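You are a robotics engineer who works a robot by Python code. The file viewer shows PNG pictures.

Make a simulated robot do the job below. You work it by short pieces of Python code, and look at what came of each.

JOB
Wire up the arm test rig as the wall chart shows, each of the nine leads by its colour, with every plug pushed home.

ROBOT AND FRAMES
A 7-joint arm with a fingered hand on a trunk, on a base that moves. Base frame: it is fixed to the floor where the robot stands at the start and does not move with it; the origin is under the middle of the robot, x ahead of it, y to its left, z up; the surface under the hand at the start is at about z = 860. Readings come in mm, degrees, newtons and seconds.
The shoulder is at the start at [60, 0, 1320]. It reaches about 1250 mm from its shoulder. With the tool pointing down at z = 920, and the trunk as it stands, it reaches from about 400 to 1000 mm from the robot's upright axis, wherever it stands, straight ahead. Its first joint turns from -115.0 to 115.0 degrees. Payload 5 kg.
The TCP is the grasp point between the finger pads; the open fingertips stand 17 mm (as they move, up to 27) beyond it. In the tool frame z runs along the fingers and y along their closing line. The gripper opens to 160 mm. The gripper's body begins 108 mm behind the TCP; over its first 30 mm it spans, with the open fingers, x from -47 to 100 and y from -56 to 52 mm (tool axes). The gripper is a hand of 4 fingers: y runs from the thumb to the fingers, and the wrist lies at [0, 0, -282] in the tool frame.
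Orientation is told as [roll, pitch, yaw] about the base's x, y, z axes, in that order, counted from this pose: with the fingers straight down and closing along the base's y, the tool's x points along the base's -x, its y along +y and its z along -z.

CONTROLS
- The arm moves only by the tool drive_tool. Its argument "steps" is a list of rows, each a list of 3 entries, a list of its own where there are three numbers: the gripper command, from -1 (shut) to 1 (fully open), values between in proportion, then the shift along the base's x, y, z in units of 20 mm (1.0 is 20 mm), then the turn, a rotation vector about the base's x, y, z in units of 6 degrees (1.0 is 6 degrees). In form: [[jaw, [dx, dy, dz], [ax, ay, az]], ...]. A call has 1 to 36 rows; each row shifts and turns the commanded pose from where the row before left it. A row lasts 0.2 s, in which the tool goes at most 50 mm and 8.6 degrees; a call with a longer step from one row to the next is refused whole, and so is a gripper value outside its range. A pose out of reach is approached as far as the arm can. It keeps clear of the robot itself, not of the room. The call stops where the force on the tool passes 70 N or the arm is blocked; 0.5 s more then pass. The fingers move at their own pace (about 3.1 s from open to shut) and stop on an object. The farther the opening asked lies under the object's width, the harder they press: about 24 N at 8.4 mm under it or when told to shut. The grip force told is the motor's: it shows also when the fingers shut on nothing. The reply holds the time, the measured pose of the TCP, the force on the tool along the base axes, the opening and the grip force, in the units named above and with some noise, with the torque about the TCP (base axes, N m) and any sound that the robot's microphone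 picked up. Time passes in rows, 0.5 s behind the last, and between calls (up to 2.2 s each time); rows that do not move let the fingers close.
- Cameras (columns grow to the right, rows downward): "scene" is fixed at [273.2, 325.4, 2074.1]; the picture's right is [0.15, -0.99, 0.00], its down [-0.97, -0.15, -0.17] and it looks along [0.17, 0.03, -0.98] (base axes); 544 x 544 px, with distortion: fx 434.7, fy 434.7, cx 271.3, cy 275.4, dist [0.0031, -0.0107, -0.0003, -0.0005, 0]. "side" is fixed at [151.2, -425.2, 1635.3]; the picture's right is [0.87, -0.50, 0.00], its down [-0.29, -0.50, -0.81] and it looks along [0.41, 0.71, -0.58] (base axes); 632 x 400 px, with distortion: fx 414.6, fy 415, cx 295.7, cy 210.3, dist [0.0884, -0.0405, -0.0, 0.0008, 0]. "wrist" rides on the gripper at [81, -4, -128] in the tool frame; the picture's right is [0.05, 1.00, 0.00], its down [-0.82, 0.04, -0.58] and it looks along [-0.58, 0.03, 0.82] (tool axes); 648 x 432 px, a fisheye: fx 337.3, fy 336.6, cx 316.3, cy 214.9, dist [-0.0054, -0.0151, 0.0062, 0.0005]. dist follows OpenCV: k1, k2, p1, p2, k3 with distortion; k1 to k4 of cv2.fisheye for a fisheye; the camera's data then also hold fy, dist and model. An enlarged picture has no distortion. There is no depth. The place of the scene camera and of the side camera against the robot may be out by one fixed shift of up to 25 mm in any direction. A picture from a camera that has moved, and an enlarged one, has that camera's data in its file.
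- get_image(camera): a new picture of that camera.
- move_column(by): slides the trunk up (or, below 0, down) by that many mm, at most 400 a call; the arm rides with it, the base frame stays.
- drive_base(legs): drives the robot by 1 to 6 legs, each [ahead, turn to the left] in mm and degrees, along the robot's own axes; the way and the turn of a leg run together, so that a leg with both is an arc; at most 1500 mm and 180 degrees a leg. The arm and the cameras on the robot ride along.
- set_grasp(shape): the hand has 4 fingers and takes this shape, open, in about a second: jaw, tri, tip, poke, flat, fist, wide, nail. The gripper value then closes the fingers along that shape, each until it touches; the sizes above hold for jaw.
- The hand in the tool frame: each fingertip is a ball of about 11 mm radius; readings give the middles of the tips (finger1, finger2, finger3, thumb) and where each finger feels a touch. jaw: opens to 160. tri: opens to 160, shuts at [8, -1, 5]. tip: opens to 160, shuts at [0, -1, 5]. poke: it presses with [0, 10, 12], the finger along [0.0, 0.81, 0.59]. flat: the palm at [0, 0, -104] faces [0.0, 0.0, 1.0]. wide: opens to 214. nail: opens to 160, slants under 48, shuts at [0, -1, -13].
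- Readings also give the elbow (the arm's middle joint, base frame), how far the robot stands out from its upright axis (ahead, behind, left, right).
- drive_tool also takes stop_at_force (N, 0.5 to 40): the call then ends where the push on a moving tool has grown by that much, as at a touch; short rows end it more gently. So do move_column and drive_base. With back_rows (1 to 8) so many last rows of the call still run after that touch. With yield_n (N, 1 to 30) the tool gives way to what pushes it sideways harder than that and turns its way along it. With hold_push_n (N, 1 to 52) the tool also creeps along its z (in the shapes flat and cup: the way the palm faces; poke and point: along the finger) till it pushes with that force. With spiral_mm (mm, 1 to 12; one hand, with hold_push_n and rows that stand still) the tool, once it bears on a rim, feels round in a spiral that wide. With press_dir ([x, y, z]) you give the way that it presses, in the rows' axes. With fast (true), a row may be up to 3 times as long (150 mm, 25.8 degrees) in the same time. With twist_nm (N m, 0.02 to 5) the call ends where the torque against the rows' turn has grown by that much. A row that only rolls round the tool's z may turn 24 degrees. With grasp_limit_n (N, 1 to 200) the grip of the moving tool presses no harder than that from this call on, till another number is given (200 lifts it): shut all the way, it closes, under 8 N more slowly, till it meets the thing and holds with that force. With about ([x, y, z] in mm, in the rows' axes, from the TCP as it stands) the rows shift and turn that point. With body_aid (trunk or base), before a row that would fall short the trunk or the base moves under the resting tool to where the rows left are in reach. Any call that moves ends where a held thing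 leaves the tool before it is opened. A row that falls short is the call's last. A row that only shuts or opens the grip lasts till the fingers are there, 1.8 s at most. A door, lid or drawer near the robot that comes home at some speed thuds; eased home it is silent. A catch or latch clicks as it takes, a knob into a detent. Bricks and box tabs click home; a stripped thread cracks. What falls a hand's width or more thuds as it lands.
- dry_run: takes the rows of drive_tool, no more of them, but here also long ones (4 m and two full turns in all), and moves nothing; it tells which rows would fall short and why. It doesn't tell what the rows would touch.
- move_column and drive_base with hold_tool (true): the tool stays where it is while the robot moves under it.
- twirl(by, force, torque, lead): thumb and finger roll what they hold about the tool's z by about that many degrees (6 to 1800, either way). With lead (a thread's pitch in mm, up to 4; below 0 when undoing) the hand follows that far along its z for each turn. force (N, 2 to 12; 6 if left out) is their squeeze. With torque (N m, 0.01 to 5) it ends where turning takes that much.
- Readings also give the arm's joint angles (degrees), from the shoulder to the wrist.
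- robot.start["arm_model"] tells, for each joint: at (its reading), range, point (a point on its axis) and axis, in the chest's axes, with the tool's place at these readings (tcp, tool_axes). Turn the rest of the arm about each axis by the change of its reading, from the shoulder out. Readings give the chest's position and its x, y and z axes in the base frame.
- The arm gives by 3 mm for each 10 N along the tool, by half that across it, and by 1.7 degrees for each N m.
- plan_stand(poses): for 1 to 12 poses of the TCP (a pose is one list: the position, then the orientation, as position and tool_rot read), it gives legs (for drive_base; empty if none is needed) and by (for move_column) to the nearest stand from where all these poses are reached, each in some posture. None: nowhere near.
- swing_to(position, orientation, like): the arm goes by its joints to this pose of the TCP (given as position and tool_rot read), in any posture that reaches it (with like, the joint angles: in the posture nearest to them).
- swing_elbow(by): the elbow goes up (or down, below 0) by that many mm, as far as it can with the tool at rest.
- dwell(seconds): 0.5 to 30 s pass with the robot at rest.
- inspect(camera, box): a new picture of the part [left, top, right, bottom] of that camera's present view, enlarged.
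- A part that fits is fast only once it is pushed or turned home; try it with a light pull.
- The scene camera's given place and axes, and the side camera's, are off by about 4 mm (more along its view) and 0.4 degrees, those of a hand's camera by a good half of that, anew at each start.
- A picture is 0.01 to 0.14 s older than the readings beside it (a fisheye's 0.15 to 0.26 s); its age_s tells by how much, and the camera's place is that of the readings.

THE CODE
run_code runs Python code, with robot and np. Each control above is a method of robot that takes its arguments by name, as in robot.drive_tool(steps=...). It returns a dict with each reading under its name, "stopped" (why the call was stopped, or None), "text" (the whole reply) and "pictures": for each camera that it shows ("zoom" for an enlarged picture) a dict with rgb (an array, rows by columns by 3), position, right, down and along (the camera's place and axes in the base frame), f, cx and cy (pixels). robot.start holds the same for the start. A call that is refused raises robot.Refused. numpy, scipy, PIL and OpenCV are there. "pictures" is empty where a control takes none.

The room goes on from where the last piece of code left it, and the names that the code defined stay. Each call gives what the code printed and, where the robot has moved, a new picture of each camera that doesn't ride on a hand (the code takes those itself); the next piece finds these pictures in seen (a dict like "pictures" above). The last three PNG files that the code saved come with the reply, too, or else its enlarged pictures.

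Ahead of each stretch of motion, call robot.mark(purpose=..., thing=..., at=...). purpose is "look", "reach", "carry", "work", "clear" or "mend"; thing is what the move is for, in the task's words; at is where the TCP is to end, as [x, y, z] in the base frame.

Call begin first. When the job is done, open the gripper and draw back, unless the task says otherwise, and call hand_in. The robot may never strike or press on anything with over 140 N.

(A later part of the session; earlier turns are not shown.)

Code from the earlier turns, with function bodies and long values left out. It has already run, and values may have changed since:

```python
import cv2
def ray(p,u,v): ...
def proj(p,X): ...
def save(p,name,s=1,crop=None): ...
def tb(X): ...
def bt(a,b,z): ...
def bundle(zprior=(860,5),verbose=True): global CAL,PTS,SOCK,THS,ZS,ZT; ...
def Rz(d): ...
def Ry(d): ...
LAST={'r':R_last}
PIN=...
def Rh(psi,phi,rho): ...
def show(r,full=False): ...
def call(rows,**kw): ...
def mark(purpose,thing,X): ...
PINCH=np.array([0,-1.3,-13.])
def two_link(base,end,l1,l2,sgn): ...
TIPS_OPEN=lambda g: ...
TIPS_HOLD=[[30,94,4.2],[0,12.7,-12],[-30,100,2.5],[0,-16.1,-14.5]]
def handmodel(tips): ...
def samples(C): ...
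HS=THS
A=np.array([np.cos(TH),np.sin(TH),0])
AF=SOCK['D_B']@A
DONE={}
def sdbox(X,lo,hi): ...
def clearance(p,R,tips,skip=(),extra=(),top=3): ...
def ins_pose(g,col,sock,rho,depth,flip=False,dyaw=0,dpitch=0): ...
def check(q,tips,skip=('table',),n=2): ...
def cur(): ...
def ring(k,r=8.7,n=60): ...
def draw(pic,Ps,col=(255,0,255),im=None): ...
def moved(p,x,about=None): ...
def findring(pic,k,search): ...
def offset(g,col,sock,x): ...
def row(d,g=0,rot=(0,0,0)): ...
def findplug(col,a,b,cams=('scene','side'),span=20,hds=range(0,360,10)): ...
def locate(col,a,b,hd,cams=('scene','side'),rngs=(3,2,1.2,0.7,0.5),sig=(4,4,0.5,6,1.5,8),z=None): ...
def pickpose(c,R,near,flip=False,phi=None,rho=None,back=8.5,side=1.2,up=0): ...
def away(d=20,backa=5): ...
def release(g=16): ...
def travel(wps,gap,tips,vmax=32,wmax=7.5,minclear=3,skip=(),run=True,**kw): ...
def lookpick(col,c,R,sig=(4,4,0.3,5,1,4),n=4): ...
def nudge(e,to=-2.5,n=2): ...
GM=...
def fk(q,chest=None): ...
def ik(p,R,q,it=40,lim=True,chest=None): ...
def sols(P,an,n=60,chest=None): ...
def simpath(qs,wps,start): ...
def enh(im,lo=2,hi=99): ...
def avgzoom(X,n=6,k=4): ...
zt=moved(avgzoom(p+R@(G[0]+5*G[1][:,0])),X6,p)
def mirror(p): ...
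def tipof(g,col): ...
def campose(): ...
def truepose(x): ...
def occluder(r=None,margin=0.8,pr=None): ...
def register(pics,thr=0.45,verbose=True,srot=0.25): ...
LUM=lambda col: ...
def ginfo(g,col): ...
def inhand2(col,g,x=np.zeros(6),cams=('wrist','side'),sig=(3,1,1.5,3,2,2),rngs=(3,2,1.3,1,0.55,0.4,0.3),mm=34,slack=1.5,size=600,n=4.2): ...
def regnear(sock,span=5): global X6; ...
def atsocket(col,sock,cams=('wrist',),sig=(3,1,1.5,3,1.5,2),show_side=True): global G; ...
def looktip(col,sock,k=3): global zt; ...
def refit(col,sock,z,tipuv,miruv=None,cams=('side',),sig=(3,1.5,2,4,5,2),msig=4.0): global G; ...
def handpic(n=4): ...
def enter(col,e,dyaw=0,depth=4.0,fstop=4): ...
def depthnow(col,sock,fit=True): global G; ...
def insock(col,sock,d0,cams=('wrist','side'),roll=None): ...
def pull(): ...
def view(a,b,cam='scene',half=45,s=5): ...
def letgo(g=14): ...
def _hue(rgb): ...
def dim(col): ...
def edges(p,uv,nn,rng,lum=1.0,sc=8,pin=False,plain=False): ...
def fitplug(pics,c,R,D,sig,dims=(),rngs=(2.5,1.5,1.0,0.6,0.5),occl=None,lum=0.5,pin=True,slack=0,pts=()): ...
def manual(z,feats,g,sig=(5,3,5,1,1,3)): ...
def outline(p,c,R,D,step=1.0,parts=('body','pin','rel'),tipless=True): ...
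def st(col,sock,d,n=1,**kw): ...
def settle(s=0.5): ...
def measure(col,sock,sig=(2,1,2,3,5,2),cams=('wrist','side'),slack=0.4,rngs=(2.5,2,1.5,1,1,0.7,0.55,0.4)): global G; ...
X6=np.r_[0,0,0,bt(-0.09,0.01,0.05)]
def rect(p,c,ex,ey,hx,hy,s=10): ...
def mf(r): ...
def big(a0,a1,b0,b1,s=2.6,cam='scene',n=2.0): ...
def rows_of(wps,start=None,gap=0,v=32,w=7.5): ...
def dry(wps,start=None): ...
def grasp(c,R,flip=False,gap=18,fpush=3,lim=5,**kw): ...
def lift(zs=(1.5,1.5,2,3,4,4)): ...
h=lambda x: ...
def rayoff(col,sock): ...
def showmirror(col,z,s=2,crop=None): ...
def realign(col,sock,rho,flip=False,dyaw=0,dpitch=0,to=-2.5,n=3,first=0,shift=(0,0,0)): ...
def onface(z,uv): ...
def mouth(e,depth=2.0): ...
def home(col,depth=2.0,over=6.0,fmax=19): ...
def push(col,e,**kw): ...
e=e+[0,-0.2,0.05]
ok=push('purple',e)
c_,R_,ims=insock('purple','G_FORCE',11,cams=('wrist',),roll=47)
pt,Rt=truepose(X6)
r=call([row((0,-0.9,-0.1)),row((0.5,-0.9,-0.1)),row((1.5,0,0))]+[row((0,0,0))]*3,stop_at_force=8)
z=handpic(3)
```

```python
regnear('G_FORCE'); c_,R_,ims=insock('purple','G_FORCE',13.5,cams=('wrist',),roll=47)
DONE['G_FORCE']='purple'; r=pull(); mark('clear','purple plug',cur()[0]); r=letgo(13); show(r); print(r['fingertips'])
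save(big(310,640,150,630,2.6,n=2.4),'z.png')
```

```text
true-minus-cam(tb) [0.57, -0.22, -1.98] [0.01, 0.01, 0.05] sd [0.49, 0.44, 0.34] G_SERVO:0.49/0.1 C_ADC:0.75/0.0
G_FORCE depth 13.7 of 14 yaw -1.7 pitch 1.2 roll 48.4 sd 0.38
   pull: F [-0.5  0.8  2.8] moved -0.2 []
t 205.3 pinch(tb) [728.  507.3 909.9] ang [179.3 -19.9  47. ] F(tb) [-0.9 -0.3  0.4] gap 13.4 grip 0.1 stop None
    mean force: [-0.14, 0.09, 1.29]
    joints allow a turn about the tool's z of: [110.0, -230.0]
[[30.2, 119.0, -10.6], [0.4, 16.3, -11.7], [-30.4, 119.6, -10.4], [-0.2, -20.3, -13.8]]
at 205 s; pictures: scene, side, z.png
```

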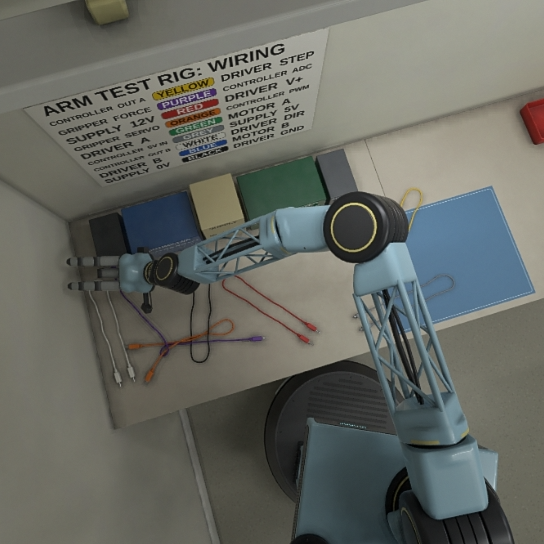

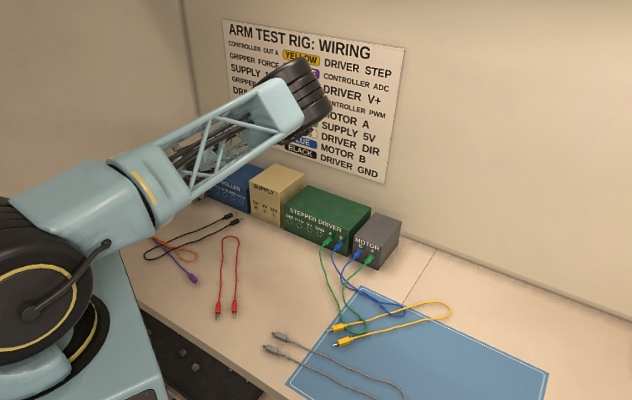

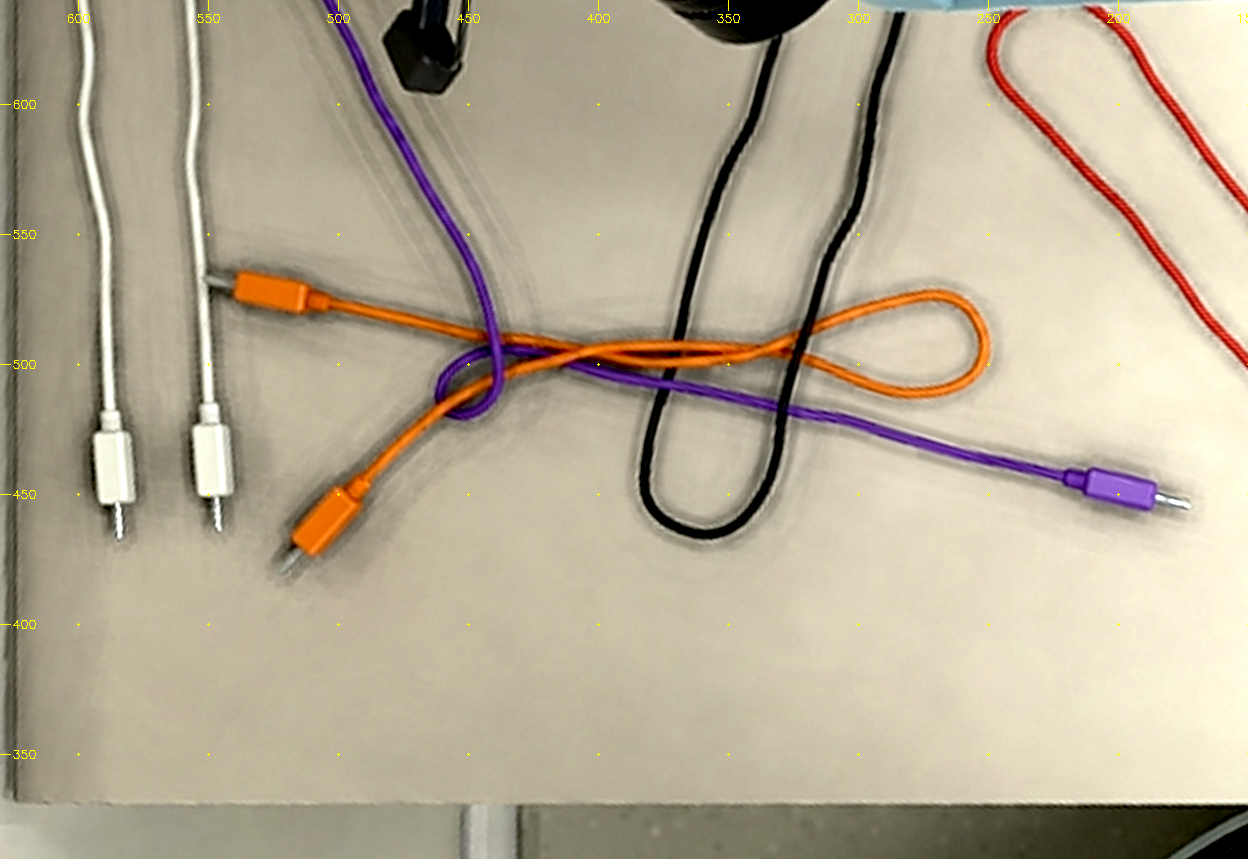

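```python
LO={}
def loc(name,col,a,b,hd,cams=('scene','side')):
    c,R,ims=locate(col,a,b,hd,cams); LO[name]=(c,R); return ims
ims=loc('o1','orange',528,526,81,('scene',))+loc('o2','orange',440,505,140,('scene',))+loc('w1','white',462,549,182,('scene',))+loc('w2','white',460,587,184,('scene',))
save(np.hstack(ims),'z.png')
def loose_clear(P,an,tips,names):
    R=Rh(*an); S,rr,n=samples(handmodel(tips)); W=P-R@PINCH+S@R.T; out=[]
    for k in names:
        c,Rp=LO[k]; X=(W-c)@Rp; d=np.minimum(sdbox(X,[-14,-6,-6],[14,6,6]),sdbox(X,[-22,-3.5,-3.5],[-14,3.5,3.5]))-rr; i=d.argmin(); out.append((round(float(d[i]),1),k,str(n[i])))
    return sorted(out)[:2]
TH=[[30,100,2.5],[0,13,-12],[-30,100,2.5],[0,-17,-14]]
for k in ('o1','o2'):
  for dy in (-12,0,12):
    for rho in (9,13):
      Pk,ak=pickpose(*LO[k],HS+250,True,rho=rho,back=9); ak[0]+=dy; Rk=Rh(*ak); oth=[x for x in LO if x!=k]
      print(k,dy,rho,ak-[HS,0,0],loose_clear(Pk,ak,TIPS_OPEN(18),oth),loose_clear(Pk,ak,TIPS_HOLD,oth),clearance(Pk-Rk@PINCH,Rk,TIPS_OPEN(18),top=2))
```

```text
orange [527.4 524.2 865.3] heading 78.7 pitch -0.0 roll -1.6 sd [0.22, 0.06, 0.5, 1.05, 1.4, 0.24]
orange [439.4 503.8 865.3] heading 137.7 pitch -0.0 roll -3.2 sd [0.15, 0.13, 0.5, 1.21, 1.39, 0.36]
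white [462.8 547.6 865.3] heading -175.9 pitch -0.2 roll -4.6 sd [0.14, 0.16, 0.5, 1.27, 1.35, 0.42]
white [460.1 585.5 865.3] heading -175.9 pitch -0.1 roll -5.5 sd [0.14, 0.18, 0.5, 1.27, 1.35, 0.44]
o1 -12 9 [246.7 -28.    9. ] [(13.1, 'w1', 'f2m'), (18.1, 'o2', 'f1m')] [(-0.2, 'o2', 'f1d'), (9.8, 'w2', 'f3d')] [(1.2, 'table', 'thd'), (24.5, 'wall', 'f3d')]
o1 -12 13 [246.7 -28.   13. ] [(15.8, 'w1', 'f2m'), (23.6, 'o2', 'f1m')] [(3.4, 'o2', 'f1d'), (10.3, 'w1', 'f1d')] [(-0.2, 'table', 'thd'), (25.5, 'wall', 'f3d')]
o1 0 9 [258.7 -28.    9. ] [(14.4, 'o2', 'f1d'), (18.2, 'w1', 'f2m')] [(-11.4, 'o2', 'f1d'), (15.5, 'w2', 'f3d')] [(1.2, 'table', 'thd'), (47.1, 'wall', 'f3d')]
o1 0 13 [258.7 -28.   13. ] [(20.2, 'o2', 'f1d'), (20.4, 'w1', 'f2m')] [(-8.1, 'o2', 'f1d'), (21.0, 'w2', 'f3d')] [(-0.2, 'table', 'thd'), (47.6, 'wall', 'f3d')]
o1 12 9 [270.7 -28.    9. ] [(22.9, 'o2', 'f1d'), (25.3, 'w1', 'f2m')] [(-2.7, 'o2', 'f1d'), (19.6, 'w1', 'f3d')] [(1.2, 'table', 'thd'), (71.8, 'wall', 'f3d')]
o1 12 13 [270.7 -28.   13. ] [(26.8, 'o2', 'f1d'), (27.0, 'w1', 'f2m')] [(-2.6, 'o2', 'f1d'), (23.8, 'w1', 'f3d')] [(-0.2, 'table', 'thd'), (71.8, 'wall', 'f3d')]
o2 -12 9 [305.7 -28.    9. ] [(9.9, 'w1', 'thm'), (13.8, 'o1', 'thm')] [(12.3, 'w1', 'thm'), (15.6, 'o1', 'thm')] [(1.2, 'table', 'thd'), (83.6, 'wall', 'thp')]
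o2 -12 13 [305.7 -28.   13. ] [(9.3, 'w1', 'thm'), (10.2, 'o1', 'thm')] [(11.2, 'o1', 'thp'), (11.7, 'w1', 'thm')] [(-0.2, 'table', 'thd'), (82.6, 'wall', 'thp')]
o2 0 9 [317.7 -28.    9. ] [(1.7, 'w1', 'thm'), (19.2, 'o1', 'thp')] [(5.7, 'w1', 'thm'), (19.4, 'o1', 'thp')] [(1.2, 'table', 'thd'), (70.1, 'wall', 'thp')]
o2 0 13 [317.7 -28.   13. ] [(0.8, 'w1', 'thm'), (14.4, 'o1', 'thp')] [(4.5, 'w1', 'thm'), (14.9, 'o1', 'thp')] [(-0.2, 'table', 'thd'), (68.9, 'wall', 'thp')]
o2 12 9 [329.7 -28.    9. ] [(-4.1, 'w1', 'thm'), (25.7, 'o1', 'thp')] [(0.3, 'w1', 'thm'), (25.9, 'o1', 'thp')] [(1.2, 'table', 'thd'), (58.2, 'wall', 'thp')]
o2 12 13 [329.7 -28.   13. ] [(-5.6, 'w1', 'thm'), (21.9, 'o1', 'thp')] [(-1.4, 'w1', 'thm'), (22.3, 'o1', 'thp')] [(-0.2, 'table', 'thd'), (56.8, 'wall', 'thp')]
at 205 s; pictures: z.png
```

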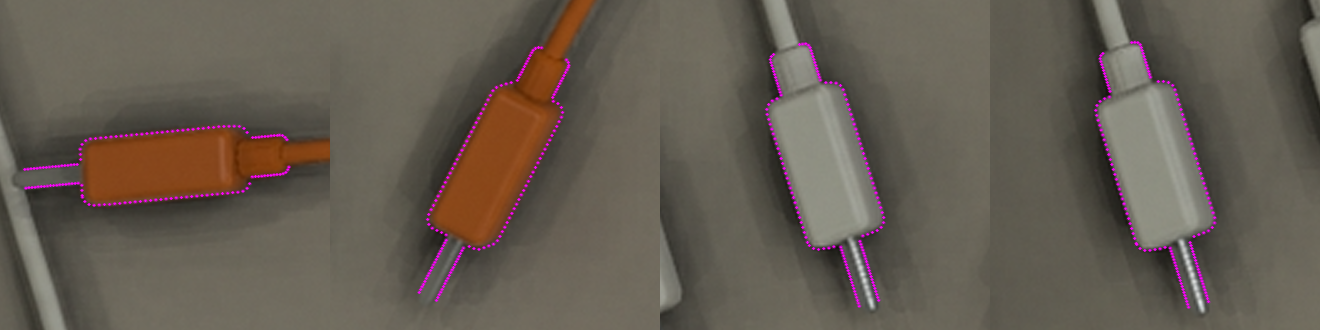

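```python
c,R=LO['o2']; R=Rz(-4)@R
Pk,ak=pickpose(c,R,HS+300,True,rho=9.5,back=9)
Ph,ah,_,_=ins_pose(GM,'orange','G_SERVO',42,-6,True); ah[0]+=360
for off in (0,-360):
    ak_=ak+[off,0,0]; a0=cur()[1]
    w0=[away(22,8),(bt(640,480,ZT+130),a0*0.8+0.2*ak_),(Pk+[0,0,75],ak_*0.92+0.08*a0),(Pk+[0,0,18],ak_)]
    w1=[(Pk+[0,0,60],ak_),(bt(560,470,ZT+120),(ak_+ah)/2),(Ph-40*A+[0,0,15],ah),(Ph+20*A,ah)]
    dry(w0); dry(w0+w1)
    o=simpath(LAST['r']['joint angles'],w0+w1,cur()); print(np.round(o[::6]).astype(int))
```

```text
6 every row is in reach
fingertips at the last pose, as now bent (base frame): [[170.0, 518.0, 899.0], [184.0, 624.0, 897.0], [123.0, 542.0, 926.0], [198.0, 658.0, 892.0]]
11 every row is in reach
fingertips at the last pose, as now bent (base frame): [[388.0, 821.0, 979.0], [448.0, 755.0, 922.0], [444.0, 828.0, 999.0], [459.0, 729.0, 898.0]]
[[ -20   83   53   94   22  -17 -111    0]
 [ -20   66   47  103   23    0 -116    0]
 [ -28   61   40  102   11   19 -127    0]
 [ -34   61   40  101   -3   29 -142    0]
 [ -37   66   42   99  -18   36 -162    0]
 [ -34   64   42   99  -14   36 -158    0]
 [ -29   61   40  102    0   25 -140    0]
 [ -24   62   42  107   14    7 -126    0]
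 [ -19   73   51  111   22  -23 -114    0]
 [ -19   80   52   99   23  -26 -111    0]]
9 every row is in reach
fingertips at the last pose, as now bent (base frame): [[170.0, 518.0, 899.0], [184.0, 624.0, 897.0], [123.0, 542.0, 926.0], [198.0, 658.0, 892.0]]
17 every row is in reach
fingertips at the last pose, as now bent (base frame): [[388.0, 821.0, 979.0], [448.0, 755.0, 922.0], [444.0, 828.0, 999.0], [459.0, 729.0, 898.0]]
[[ -20   83   53   94   22  -17 -111    0]
 [ -21   77   59  110   33  -49  -99    0]
 [ -34   78   63  105   56  -81  -82    0]
 [ -43   83   68   89   76 -101  -65    0]
 [ -46   89   75   75   93 -110  -43    0]
 [ -42   94   82   72  107 -107  -14    0]
 [ -30   99   86   84  112  -91   18    0]
 [ -20  103   83   97  103  -70   46    0]
 [ -30   98   86   82  112  -92   15    0]
 [ -40   94   82   70  107 -108  -18    0]
 [ -45   90   75   73   93 -111  -47    0]
 [ -42   85   69   88   77 -103  -68    0]
 [ -35   80   63  105   56  -86  -84    0]
 [ -24   78   57  113   32  -57  -99    0]
 [ -19   80   52  100   22  -27 -110    0]]
at 205 s; pictures: scene, side
```

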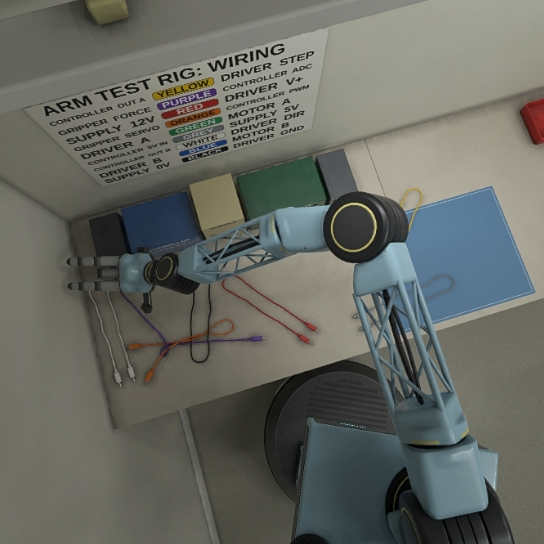

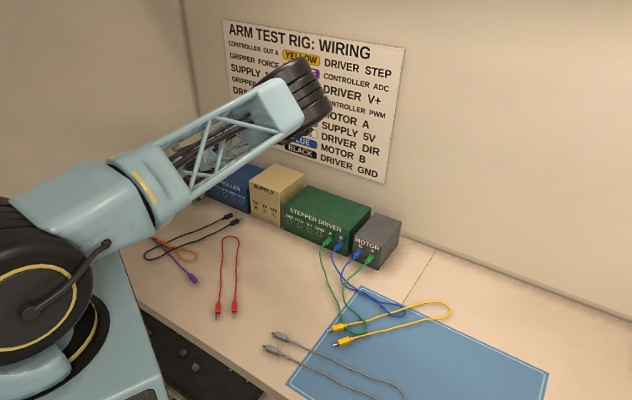

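```python
a0=cur()[1]
w0=[away(22,8),(bt(650,455,ZT+115),a0*0.85+0.15*ak),(bt(540,460,ZT+120),a0*0.4+0.6*ak),(Pk+[0,0,55],ak*0.95+0.05*a0),(Pk+[0,0,18],ak)]
mark('reach','orange plug',Pk)
r=travel(w0,lambda f,q:13+5*min(1,max(0,3*f-0.6)),TIPS_OPEN(18),skip=('G_FORCE',))
if r:
    r=settle(); c,R,im=lookpick('orange',*LO['o2']); save(enh(im),'z.png')
```

```text
rows 23 clear [(16.1, 'grip', 'thd', 0), (19.0, 'table', 'thd', 22)]
t 210.4 pinch(tb) [445.5 497.6 892.5] ang [313.6 -27.8   9.9] F(tb) [ 0.1 -0.2 -0.7] gap 16.9 grip 0.0 stop None
    joints allow a turn about the tool's z of: [360.0, -30.0]
   rows 23 err [-0.9 -0.6 -1.1] [-0.1  0.2  0.4] q [-33.7, 74.6, 48.6, 95.6, -33.6, 40.2, -158.6]
wrist fit [436.2 502.8 865. ] heading 136.7 roll -1.0 shift [-3.2 -1.  -0.3]
at 211 s; pictures: scene, side, z.png
```

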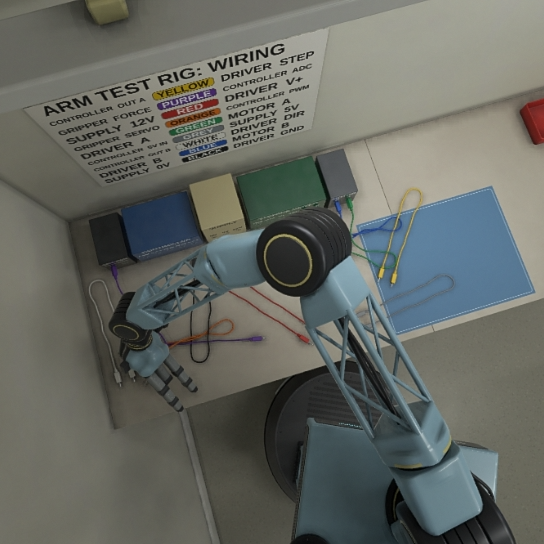

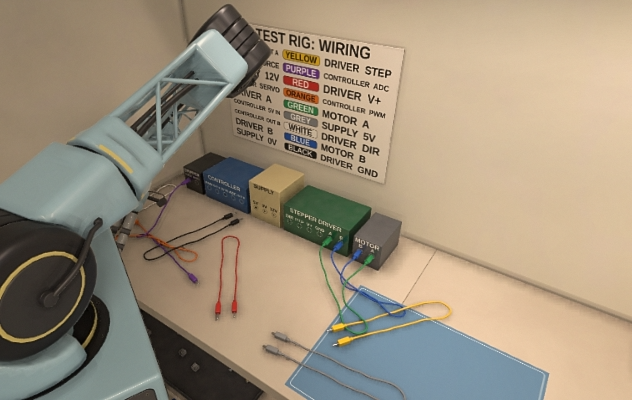

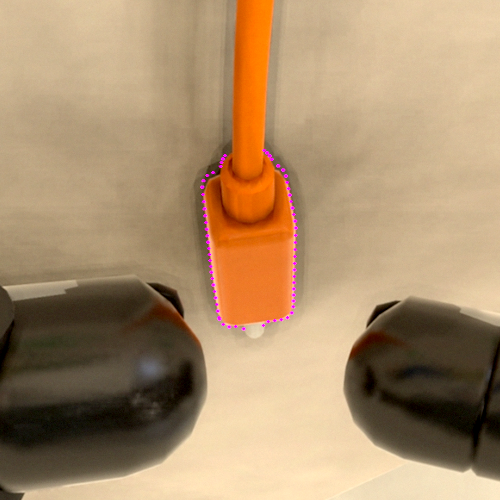

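```python
r=grasp(c,Rz(-2.5)@R,True,rho=10,back=9.5)
if r:
    mark('carry','orange plug to GRIPPER SERVO',Ph); r=lift()
    G,ims,_=inhand2('orange',GM,cams=('wrist',),sig=(2,1,1.5,3,5,2),size=500); save(np.hstack([enh(i) for i in ims]),'z.png')
```

```text
t 212.9 pinch(tb) [444.5 496.9 876.3] ang [314.3 -28.1   9.6] F(tb) [ 1.7 -0.5  3.3] gap 17.1 grip 0.1 stop stopped in row 8: the force on the tool changed by as much as was asked; the commanded pose now lies on the row's line, as far along as the tool got
    touch: [-, -, -, [8.4, -22.9, -2.3]]
    joints allow a turn about the tool's z of: [360.0, -30.0]
    stopped in row 8: the force on the tool changed by as much as was asked; the commanded pose now lies on the row's line, as far along as the tool got
t 215.2 pinch(tb) [443.6 496.1 875. ] ang [314.3 -28.1   9.6] F(tb) [-0.6 -0.1  3.2] gap 8.2 grip 4.6 stop None
    mean force: [-0.01, -0.13, 3.42]
    touch: [[35.6, 106.4, 6.7], [1.4, 4.7, -9.9], -, [5.0, -10.4, -5.8]]
    joints allow a turn about the tool's z of: [360.0, -30.0]
[[30.8, 107.9, -2.0], [0.5, 14.1, -11.8], [-29.9, 102.5, 0.7], [-0.1, -16.8, -14.3]]
t 216.9 pinch(tb) [442.5 495.9 890.2] ang [314.3 -28.1   9.7] F(tb) [ 0.2 -0.1  0.6] gap 5.3 grip 10.7 stop None
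    touch: [-, [1.5, 4.8, -9.6], -, [1.7, -8.1, -9.6]]
    joints allow a turn about the tool's z of: [360.0, -30.0]
[[30.4, 104.0, 1.4], [-0.6, 11.5, -11.8], [-30.3, 94.7, 5.0], [-0.1, -16.8, -14.3]]
in hand: centre [-3.6, -0.8, 1.4] tip [-27.3, -0.2, 16.4] phi 32.3 delta 1.3 sd [1.14, 0.29, 0.71, 1.73, 0.9, 1.35] off [0. 0. 0.]
at 217 s; pictures: scene, side, z.png
```

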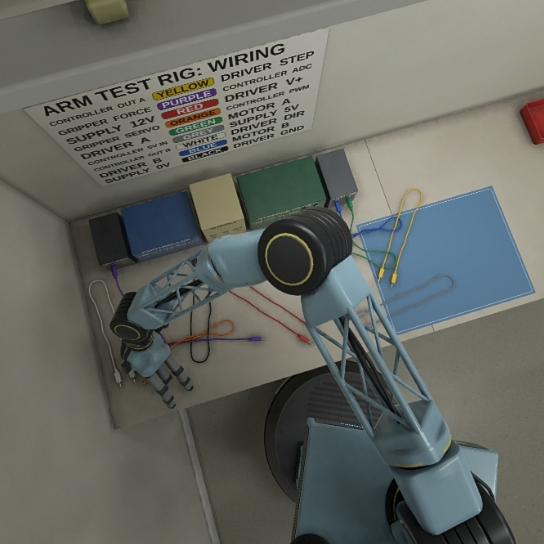

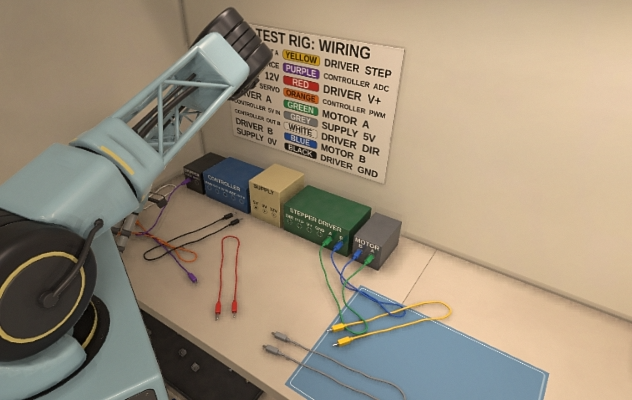

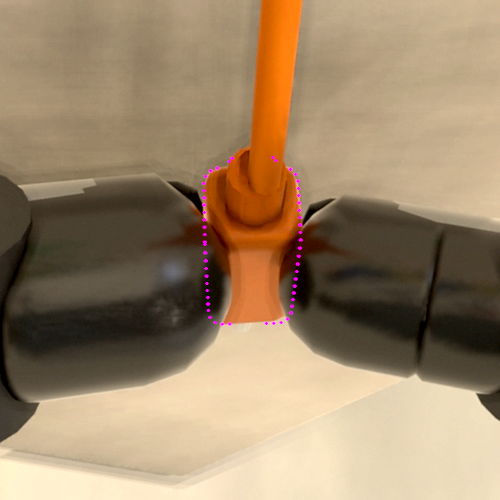

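```python
def bestrho(g,col,sock,flip,rs=(25,30,33,36,39,42,45)):
    for rho in rs:
        Ph,ah,Rh_,ph=ins_pose(g,col,sock,rho,PIN[col][0]+2,flip); print(rho,clearance(ph,Rh_,TIPS_HOLD,skip=(sock,)),clearance(ph,Rh_,TIPS_OPEN(13),skip=(sock,),top=1))
Gx=(np.array([-4.3,-0.5,3.5]),GM[1]@Ry(-2)); print(ginfo(Gx,'orange'))
bestrho(Gx,'orange','G_SERVO',True,(30,35,40))
Ph,ah,_,_=ins_pose(Gx,'orange','G_SERVO',36,-7,True); ah[0]+=360
P0,a0=cur()
w1=[(P0+[0,0,30]+bt(6,0,0),a0+[-5,0,2]),(bt(520,485,ZT+100),np.array([HS+255,-28,18])),(bt(620,475,ZT+90),np.array([HS+198,-27,30])),(Ph-25*A+[0,0,8],ah+[1,0,0]),(Ph,ah)]
r=travel(w1,0,LAST['r']['fingertips'],vmax=28,wmax=6.5)
if r:
    r=settle(); show(r); G=Gx; looktip('orange','G_SERVO')
```

```text
centre [-4.3, -0.5, 3.5] tip [-29.9, -0.5, 14.9] phi 24.0 delta 0.0
30 [(10.7, 'grip', 'thd'), (12.7, 'ctrl', 'thd'), (13.7, 'G_FORCE', 'f2d')] [(10.6, 'grip', 'thd')]
35 [(10.7, 'grip', 'thd'), (12.6, 'ctrl', 'thd'), (15.7, 'G_FORCE', 'f2d')] [(10.6, 'grip', 'thd')]
40 [(10.7, 'grip', 'thd'), (12.7, 'ctrl', 'thd'), (17.6, 'G_FORCE', 'f2d')] [(10.6, 'grip', 'thd')]
rows 25 clear [(18.4, 'grip', 'f3d', 24), (21.3, 'table', 'f1d', 0)]
t 222.4 pinch(tb) [706.  478.9 911.7] ang [180.1 -23.9  36.1] F(tb) [-0.  -0.3  0.1] gap 3.5 grip 11.1 stop None
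    touch: [-, [1.6, 4.7, -7.9], -, [2.5, -7.5, -7.8]]
    joints allow a turn about the tool's z of: [170.0, -220.0]
   rows 25 err [1.3 2.5 0.8] [0.1 0.1 0.1] q [-32.8, 67.6, 34.5, 99.9, 16.4, -19.6, -87.2]
t 223.2 pinch(tb) [706.  478.8 911.2] ang [180.  -23.9  36.1] F(tb) [-0.3 -0.7 -0.8] gap 3.5 grip 11.0 stop None
    mean force: [0.4, -0.08, -0.23]
    touch: [-, [2.2, 4.9, -7.9], -, [3.3, -6.7, -7.7]]
true-minus-cam(tb) [0.68, 0.53, -1.12] [-0.16, 0.02, 0.19] sd [0.29, 0.24, 0.23] G_SERVO:0.63/0.5 C_PWM:0.81/0.3 C_ADC:0.79/1.4 C_OUTB:0.80/0.7
predicted tip (2x) [642.9 881. ] mirror [634.4 986.7] socket [616.8 981. ]
tip-socket (a,b,z) [-3.59, 2.19, -1.42] yaw 0.1 pitch -0.1
at 223 s; pictures: scene, side, z.png
```

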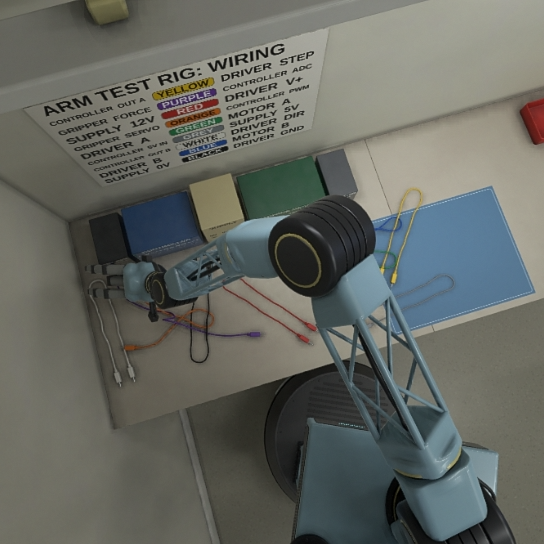

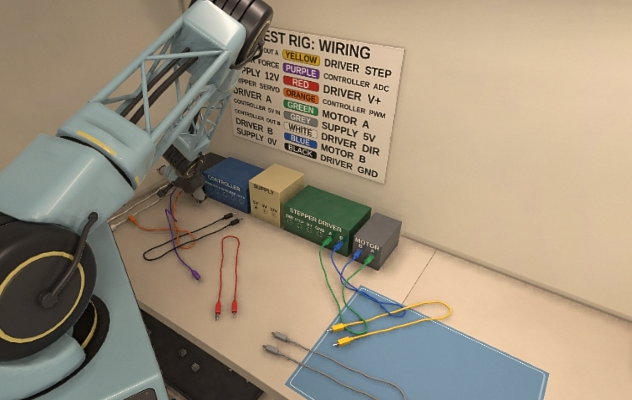

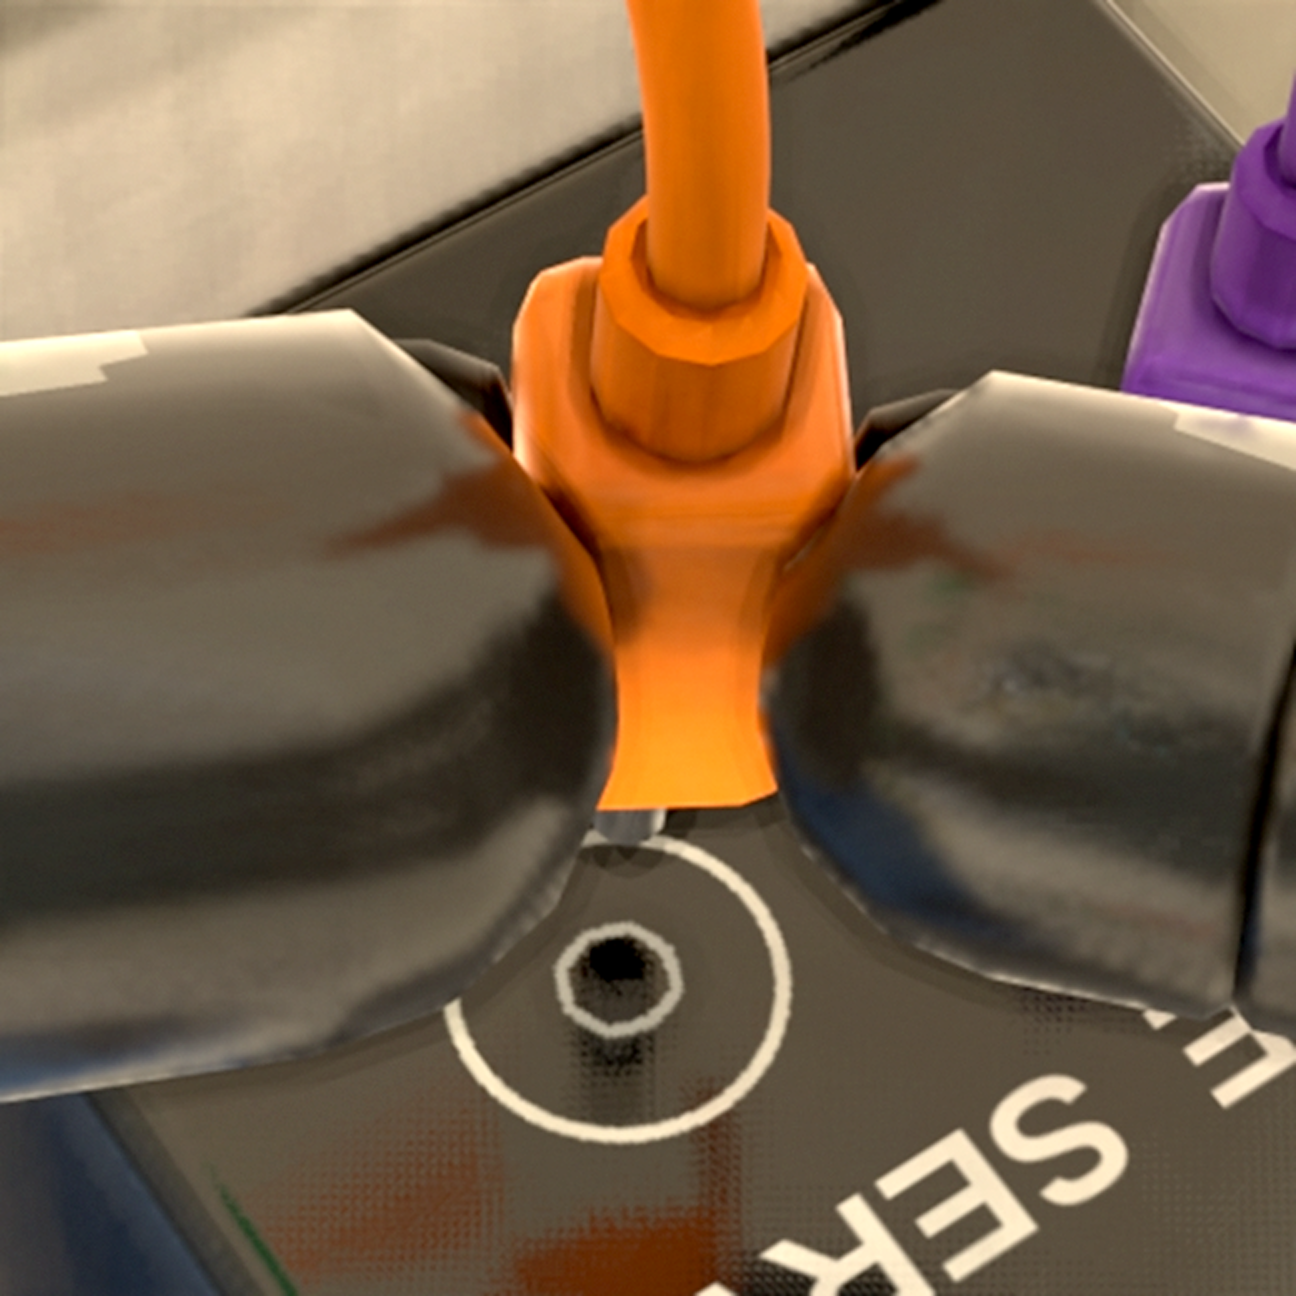

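```python
G=(np.array([-3.6,-0.8,1.4]),GM[1]@Ry(5))
e=refit('orange','G_SERVO',zt,(h(630),h(805)),(h(616),h(970)),cams=(),sig=(3,1.5,2,4,6,2),msig=2.0)
import shutil; shutil.copy('z.png','s.png')
def tipview(col,sock,k=3):
    looktip(col,sock,k); u,v=proj(zt,SOCK[sock])*2; im=cv2.resize(enh(zt['rgb']),None,fx=2,fy=2,interpolation=cv2.INTER_CUBIC)
    x0=int(np.clip(round(u/50)*50-250,0,796)); y0=int(np.clip(round(v/50)*50-300,0,746)); im=np.ascontiguousarray(im[y0:y0+550,x0:x0+500]); im=(255*(im/255.)**0.7).astype(np.uint8)
    im=cv2.resize(im,None,fx=2,fy=2,interpolation=cv2.INTER_CUBIC)
    for x in range(0,500,50):
        cv2.putText(im,str(x0+x),(2*x+2,14),0,0.45,(0,255,255),1); im[:8,2*x]=(0,255,255)
    for y in range(0,550,50):
        cv2.putText(im,str(y0+y),(2,2*y+14),0,0.45,(0,255,255),1); im[2*y,:8]=(0,255,255)
    tipview.o=(x0,y0); print('crop origin',x0,y0,'(shown 2x more)'); save(im,'z.png',1)
def cp(x,y): return (h(tipview.o[0]+x/2),h(tipview.o[1]+y/2))
mark('work','orange plug into GRIPPER SERVO',Ph+20*A)
r=realign('orange','G_SERVO',36,True,to=-3,n=3)
tipview('orange','G_SERVO')
```

```text
centre [-2.2, -0.7, 1.7] tip [-26.3, -1.3, 16.0] phi 30.8 delta -1.1 [0.23, 0.06, 0.15, 1.63, 0.28, 0.16] [0. 0. 0.]
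tip-socket (a,b,z) [-6.44, 3.02, -3.92] yaw 3.2 pitch -6.3
home clearance [(10.9, 'grip', 'thd'), (13.2, 'G_FORCE', 'f2d'), (13.2, 'ctrl', 'thd')] [-178.6  -31.7   36. ]
turn [ 2.7 -5.7 -3.2] shift [ 3.2 -1.3  0.5]
t 224.4 pinch(tb) [706.7 476.7 910.2] ang [181.2 -31.7  36.3] F(tb) [-0.2  0.3  0.5] gap 3.5 grip 11.5 stop None
    mean force: [0.15, 0.01, -0.01]
    touch: [-, [1.0, 5.0, -7.8], -, [3.2, -7.1, -7.7]]
    joints allow a turn about the tool's z of: [150.0, -210.0]
true-minus-cam(tb) [0.32, 1.52, -1.71] [-0.18, 0.02, 0.22] sd [0.35, 0.13, 0.22] C_PWM:0.77/0.5 C_ADC:0.77/0.5 C_OUTB:0.81/1.2 S_5V:0.66/0.4
predicted tip (2x) [630.2 841. ] mirror [618.  933.8] socket [619.7 882.4]
tip-socket (a,b,z) [-4.14, -0.01, 0.37] yaw -0.1 pitch 0.0
crop origin 350 600 (shown 2x more)
at 224 s; pictures: scene, side, s.png, z.png
```

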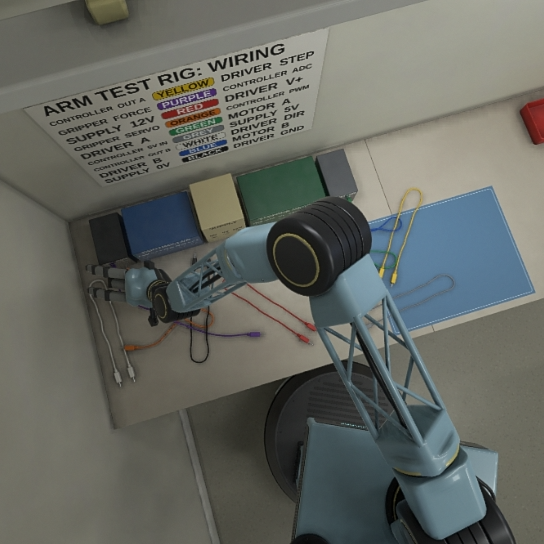

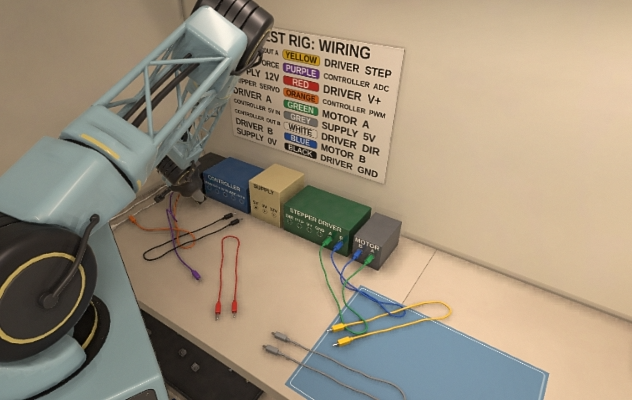

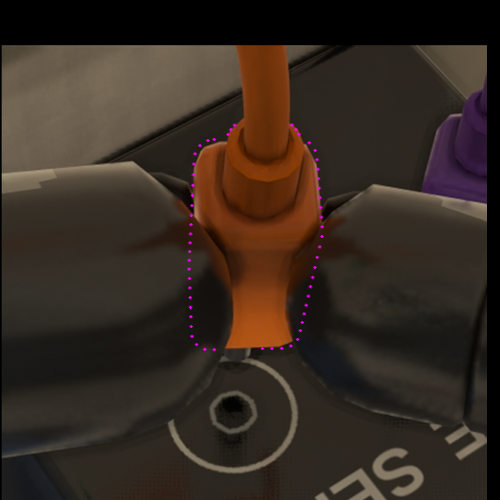

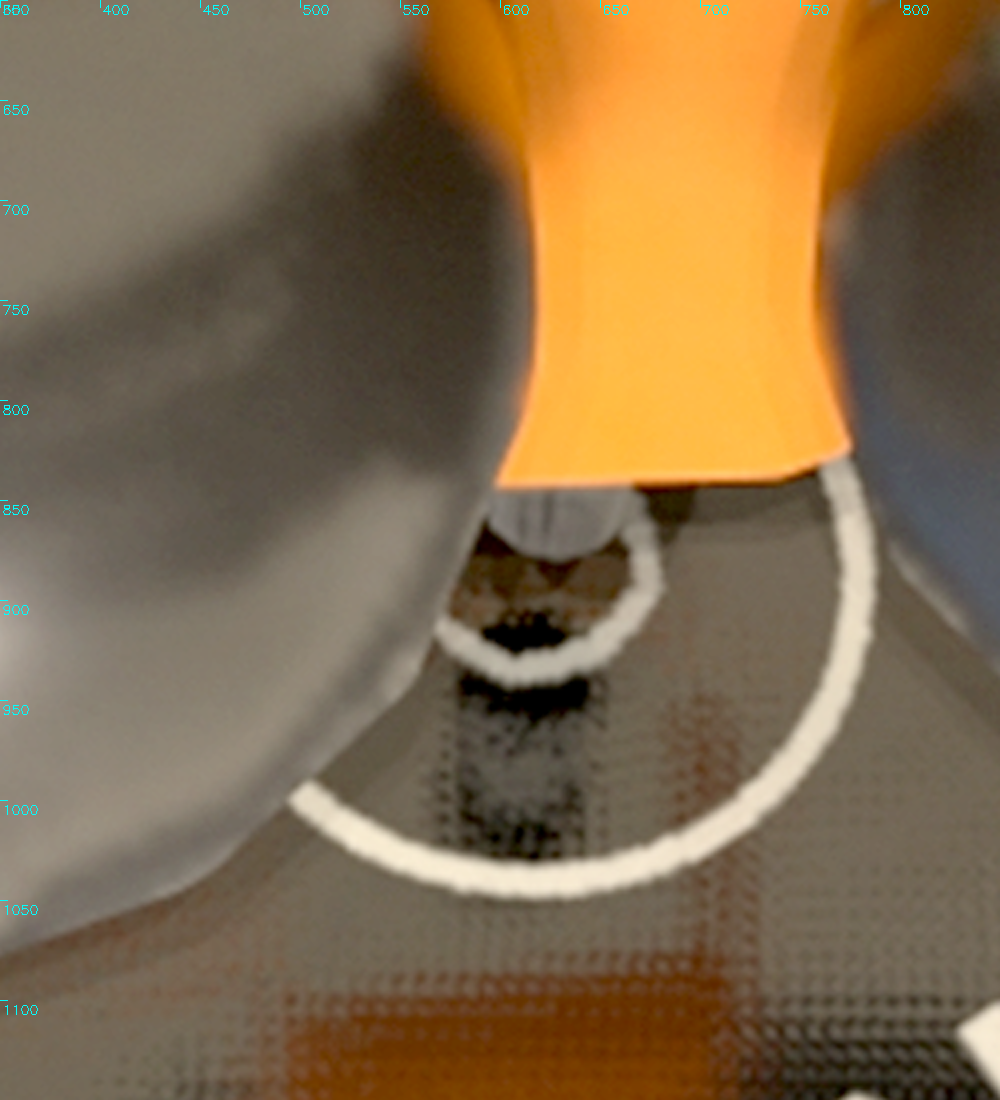

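```python
def home(col,depth=2.0,over=6.0,fmax=19,lat=(0,0)):
    rem=PIN[col][0]-depth+over; k=int(np.ceil(rem/3)); w=np.array([0.5,1,1,1]+[0.5]*(k-4))[:k]; w/=w.sum()
    r=call([row((rem/k,lat[0]*x,lat[1]*x)) for x in w]+[row((0,0,0))]*2,stop_at_force=fmax); show(r); print('   mean F(tb)',mf(r)); return 'snap' in r['text']
ok=push('orange',np.array([-4.1,0.1,0.25]),lat=(-1.1,0)); print(ok)
z=handpic(3); save(enh(z['rgb']),'z.png',1)
```

```text
t 226.0 pinch(tb) [714.  478.  910.5] ang [181.3 -31.8  36.2] F(tb) [-0.1  0.   0. ] gap 3.8 grip 11.1 stop None
    mean force: [-0.55, 0.26, 0.08]
    touch: [-, [-1.2, 5.3, -5.0], -, [1.7, -7.5, -5.5]]
    joints allow a turn about the tool's z of: [150.0, -210.0]
   mean F(tb) [-0.4  0.5  0.1]
t 227.9 pinch(tb) [725.3 475.6 909.7] ang [181.3 -31.6  35.9] F(tb) [-12.3  -0.1   3. ] gap 3.6 grip 23.8 stop None
    mean force: [-11.95, -6.48, 2.8]
    touch: [-, [0.5, 5.6, -3.4], -, [2.0, -7.1, -2.5]]
    joints allow a turn about the tool's z of: [150.0, -210.0]
   mean F(tb) [-13.6  -0.8   2.8]
False
at 228 s; pictures: scene, side, z.png
```

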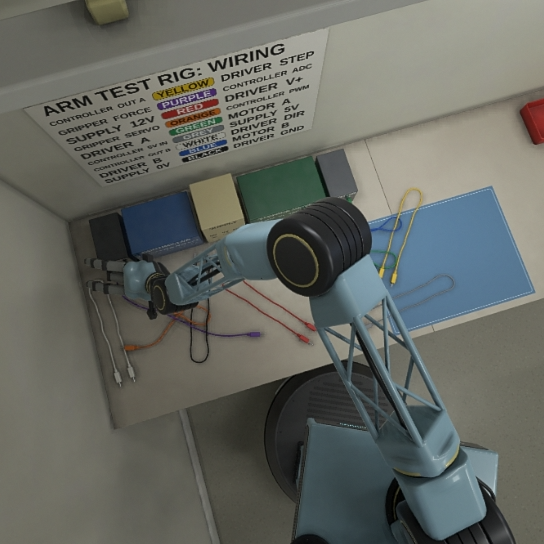

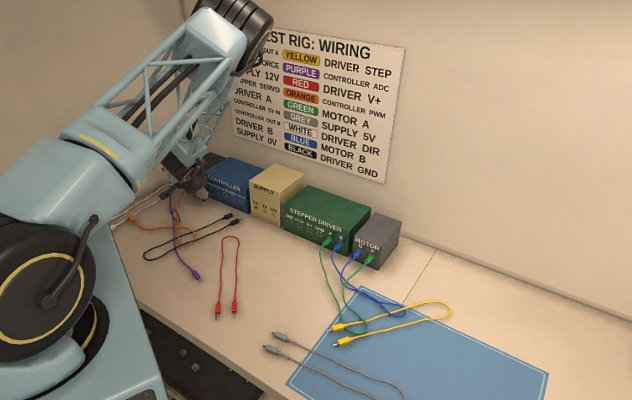

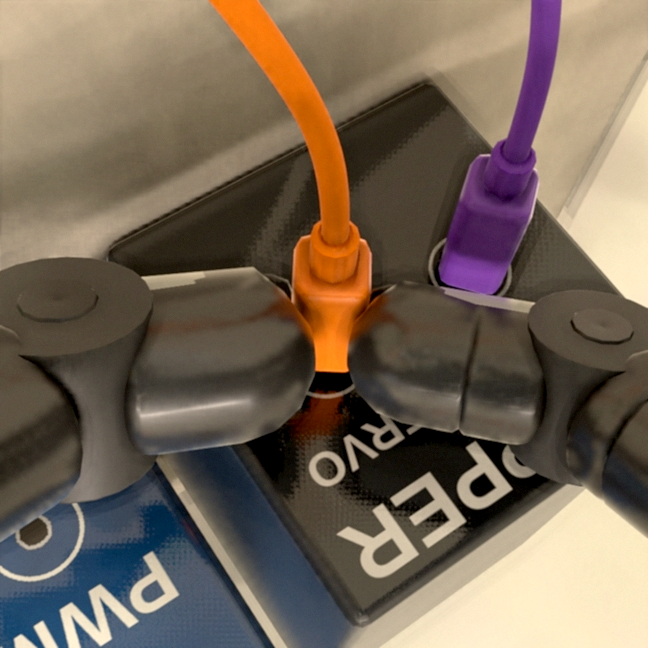

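```python
def more(d=3.0,k=0.3,fmax=8):
    F=mf(LAST['r']); F=tb(LAST['r']['contact_force']) if F is None else F
    r=call([row((d/3,F[1]*k/2,F[2]*k/2))]*2+[row((d/3,0,0))]+[row((0,0,0))]*2,stop_at_force=fmax); show(r); print('   mean F(tb)',mf(r)); return 'snap' in r['text']
ok=more(3.0); print(ok)
z=handpic(3); save(enh(z['rgb']),'z.png',1)
```

```text
t 229.1 pinch(tb) [727.4 475.3 912. ] ang [181.3 -31.6  35.9] F(tb) [-13.8  -0.8   1.7] gap 3.5 grip 24.2 stop None
    mean force: [-12.3, -5.7, 1.01]
    touch: [-, [1.1, 5.4, -2.9], -, [-0.8, -6.9, -3.9]]
    joints allow a turn about the tool's z of: [150.0, -210.0]
    heard: snap
   mean F(tb) [-13.6   0.1   1. ]
True
at 229 s; pictures: scene, side, z.png
```

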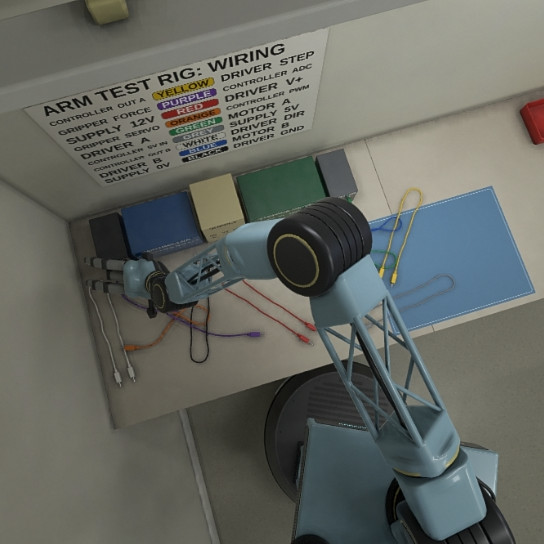

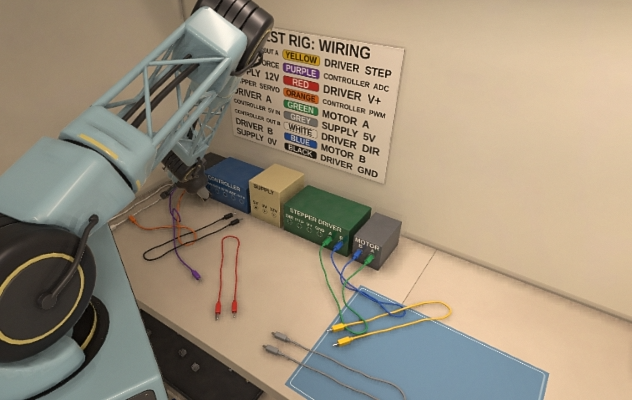

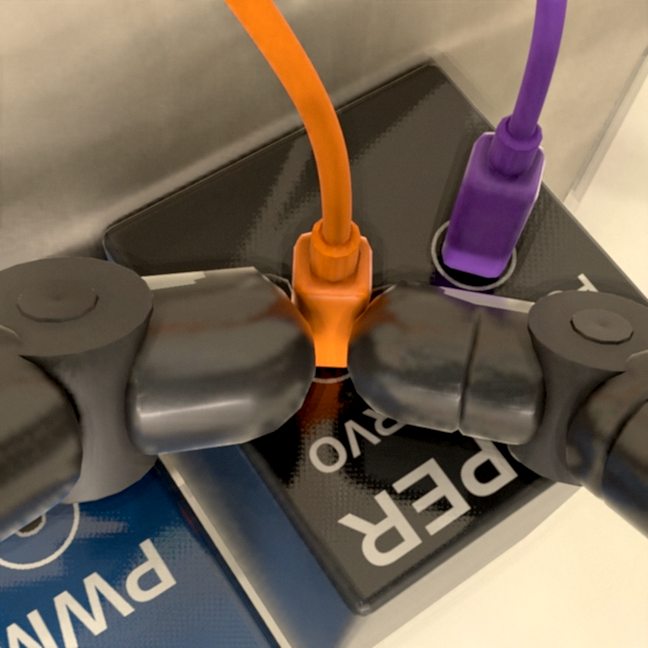

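```python
def pull(k=2.3,f=3.0):
    F=mf(LAST['r']); F=tb(LAST['r']['contact_force']) if F is None else F
    F=max(-F[0],0); a0=cur()[0]@A; d=(F+f)/k
    r=call([row((-d/3,0,0))]*3); print('   pull: F',tb(r['contact_force']),'moved',round(cur()[0]@A-a0,1),[l for l in r['text'].split('\n') if 'heard' in l]); return r
DONE['G_SERVO']='orange'; r=pull(2.5,3); mark('clear','orange plug',cur()[0]); r=letgo(13); show(r)
save(big(340,700,150,630,2.6,n=2.4),'z.png')
ims=loc('o1','orange',520,520,85,('scene','side')); save(np.hstack(ims),'s.png')
```

```text
pull: F [-2.1  0.4  0.8] moved -0.2 []
t 231.6 pinch(tb) [727.4 475.7 911.8] ang [181.2 -31.8  36.1] F(tb) [ 0.5 -0.1  0.5] gap 13.6 grip 0.0 stop None
    mean force: [-0.81, -0.25, 0.76]
    joints allow a turn about the tool's z of: [150.0, -210.0]
orange [523.  522.5 865.3] heading 74.9 pitch 0.5 roll -7.0 sd [0.32, 0.12, 0.32, 1.42, 1.18, 0.37]
at 232 s; pictures: scene, side, z.png, s.png
```

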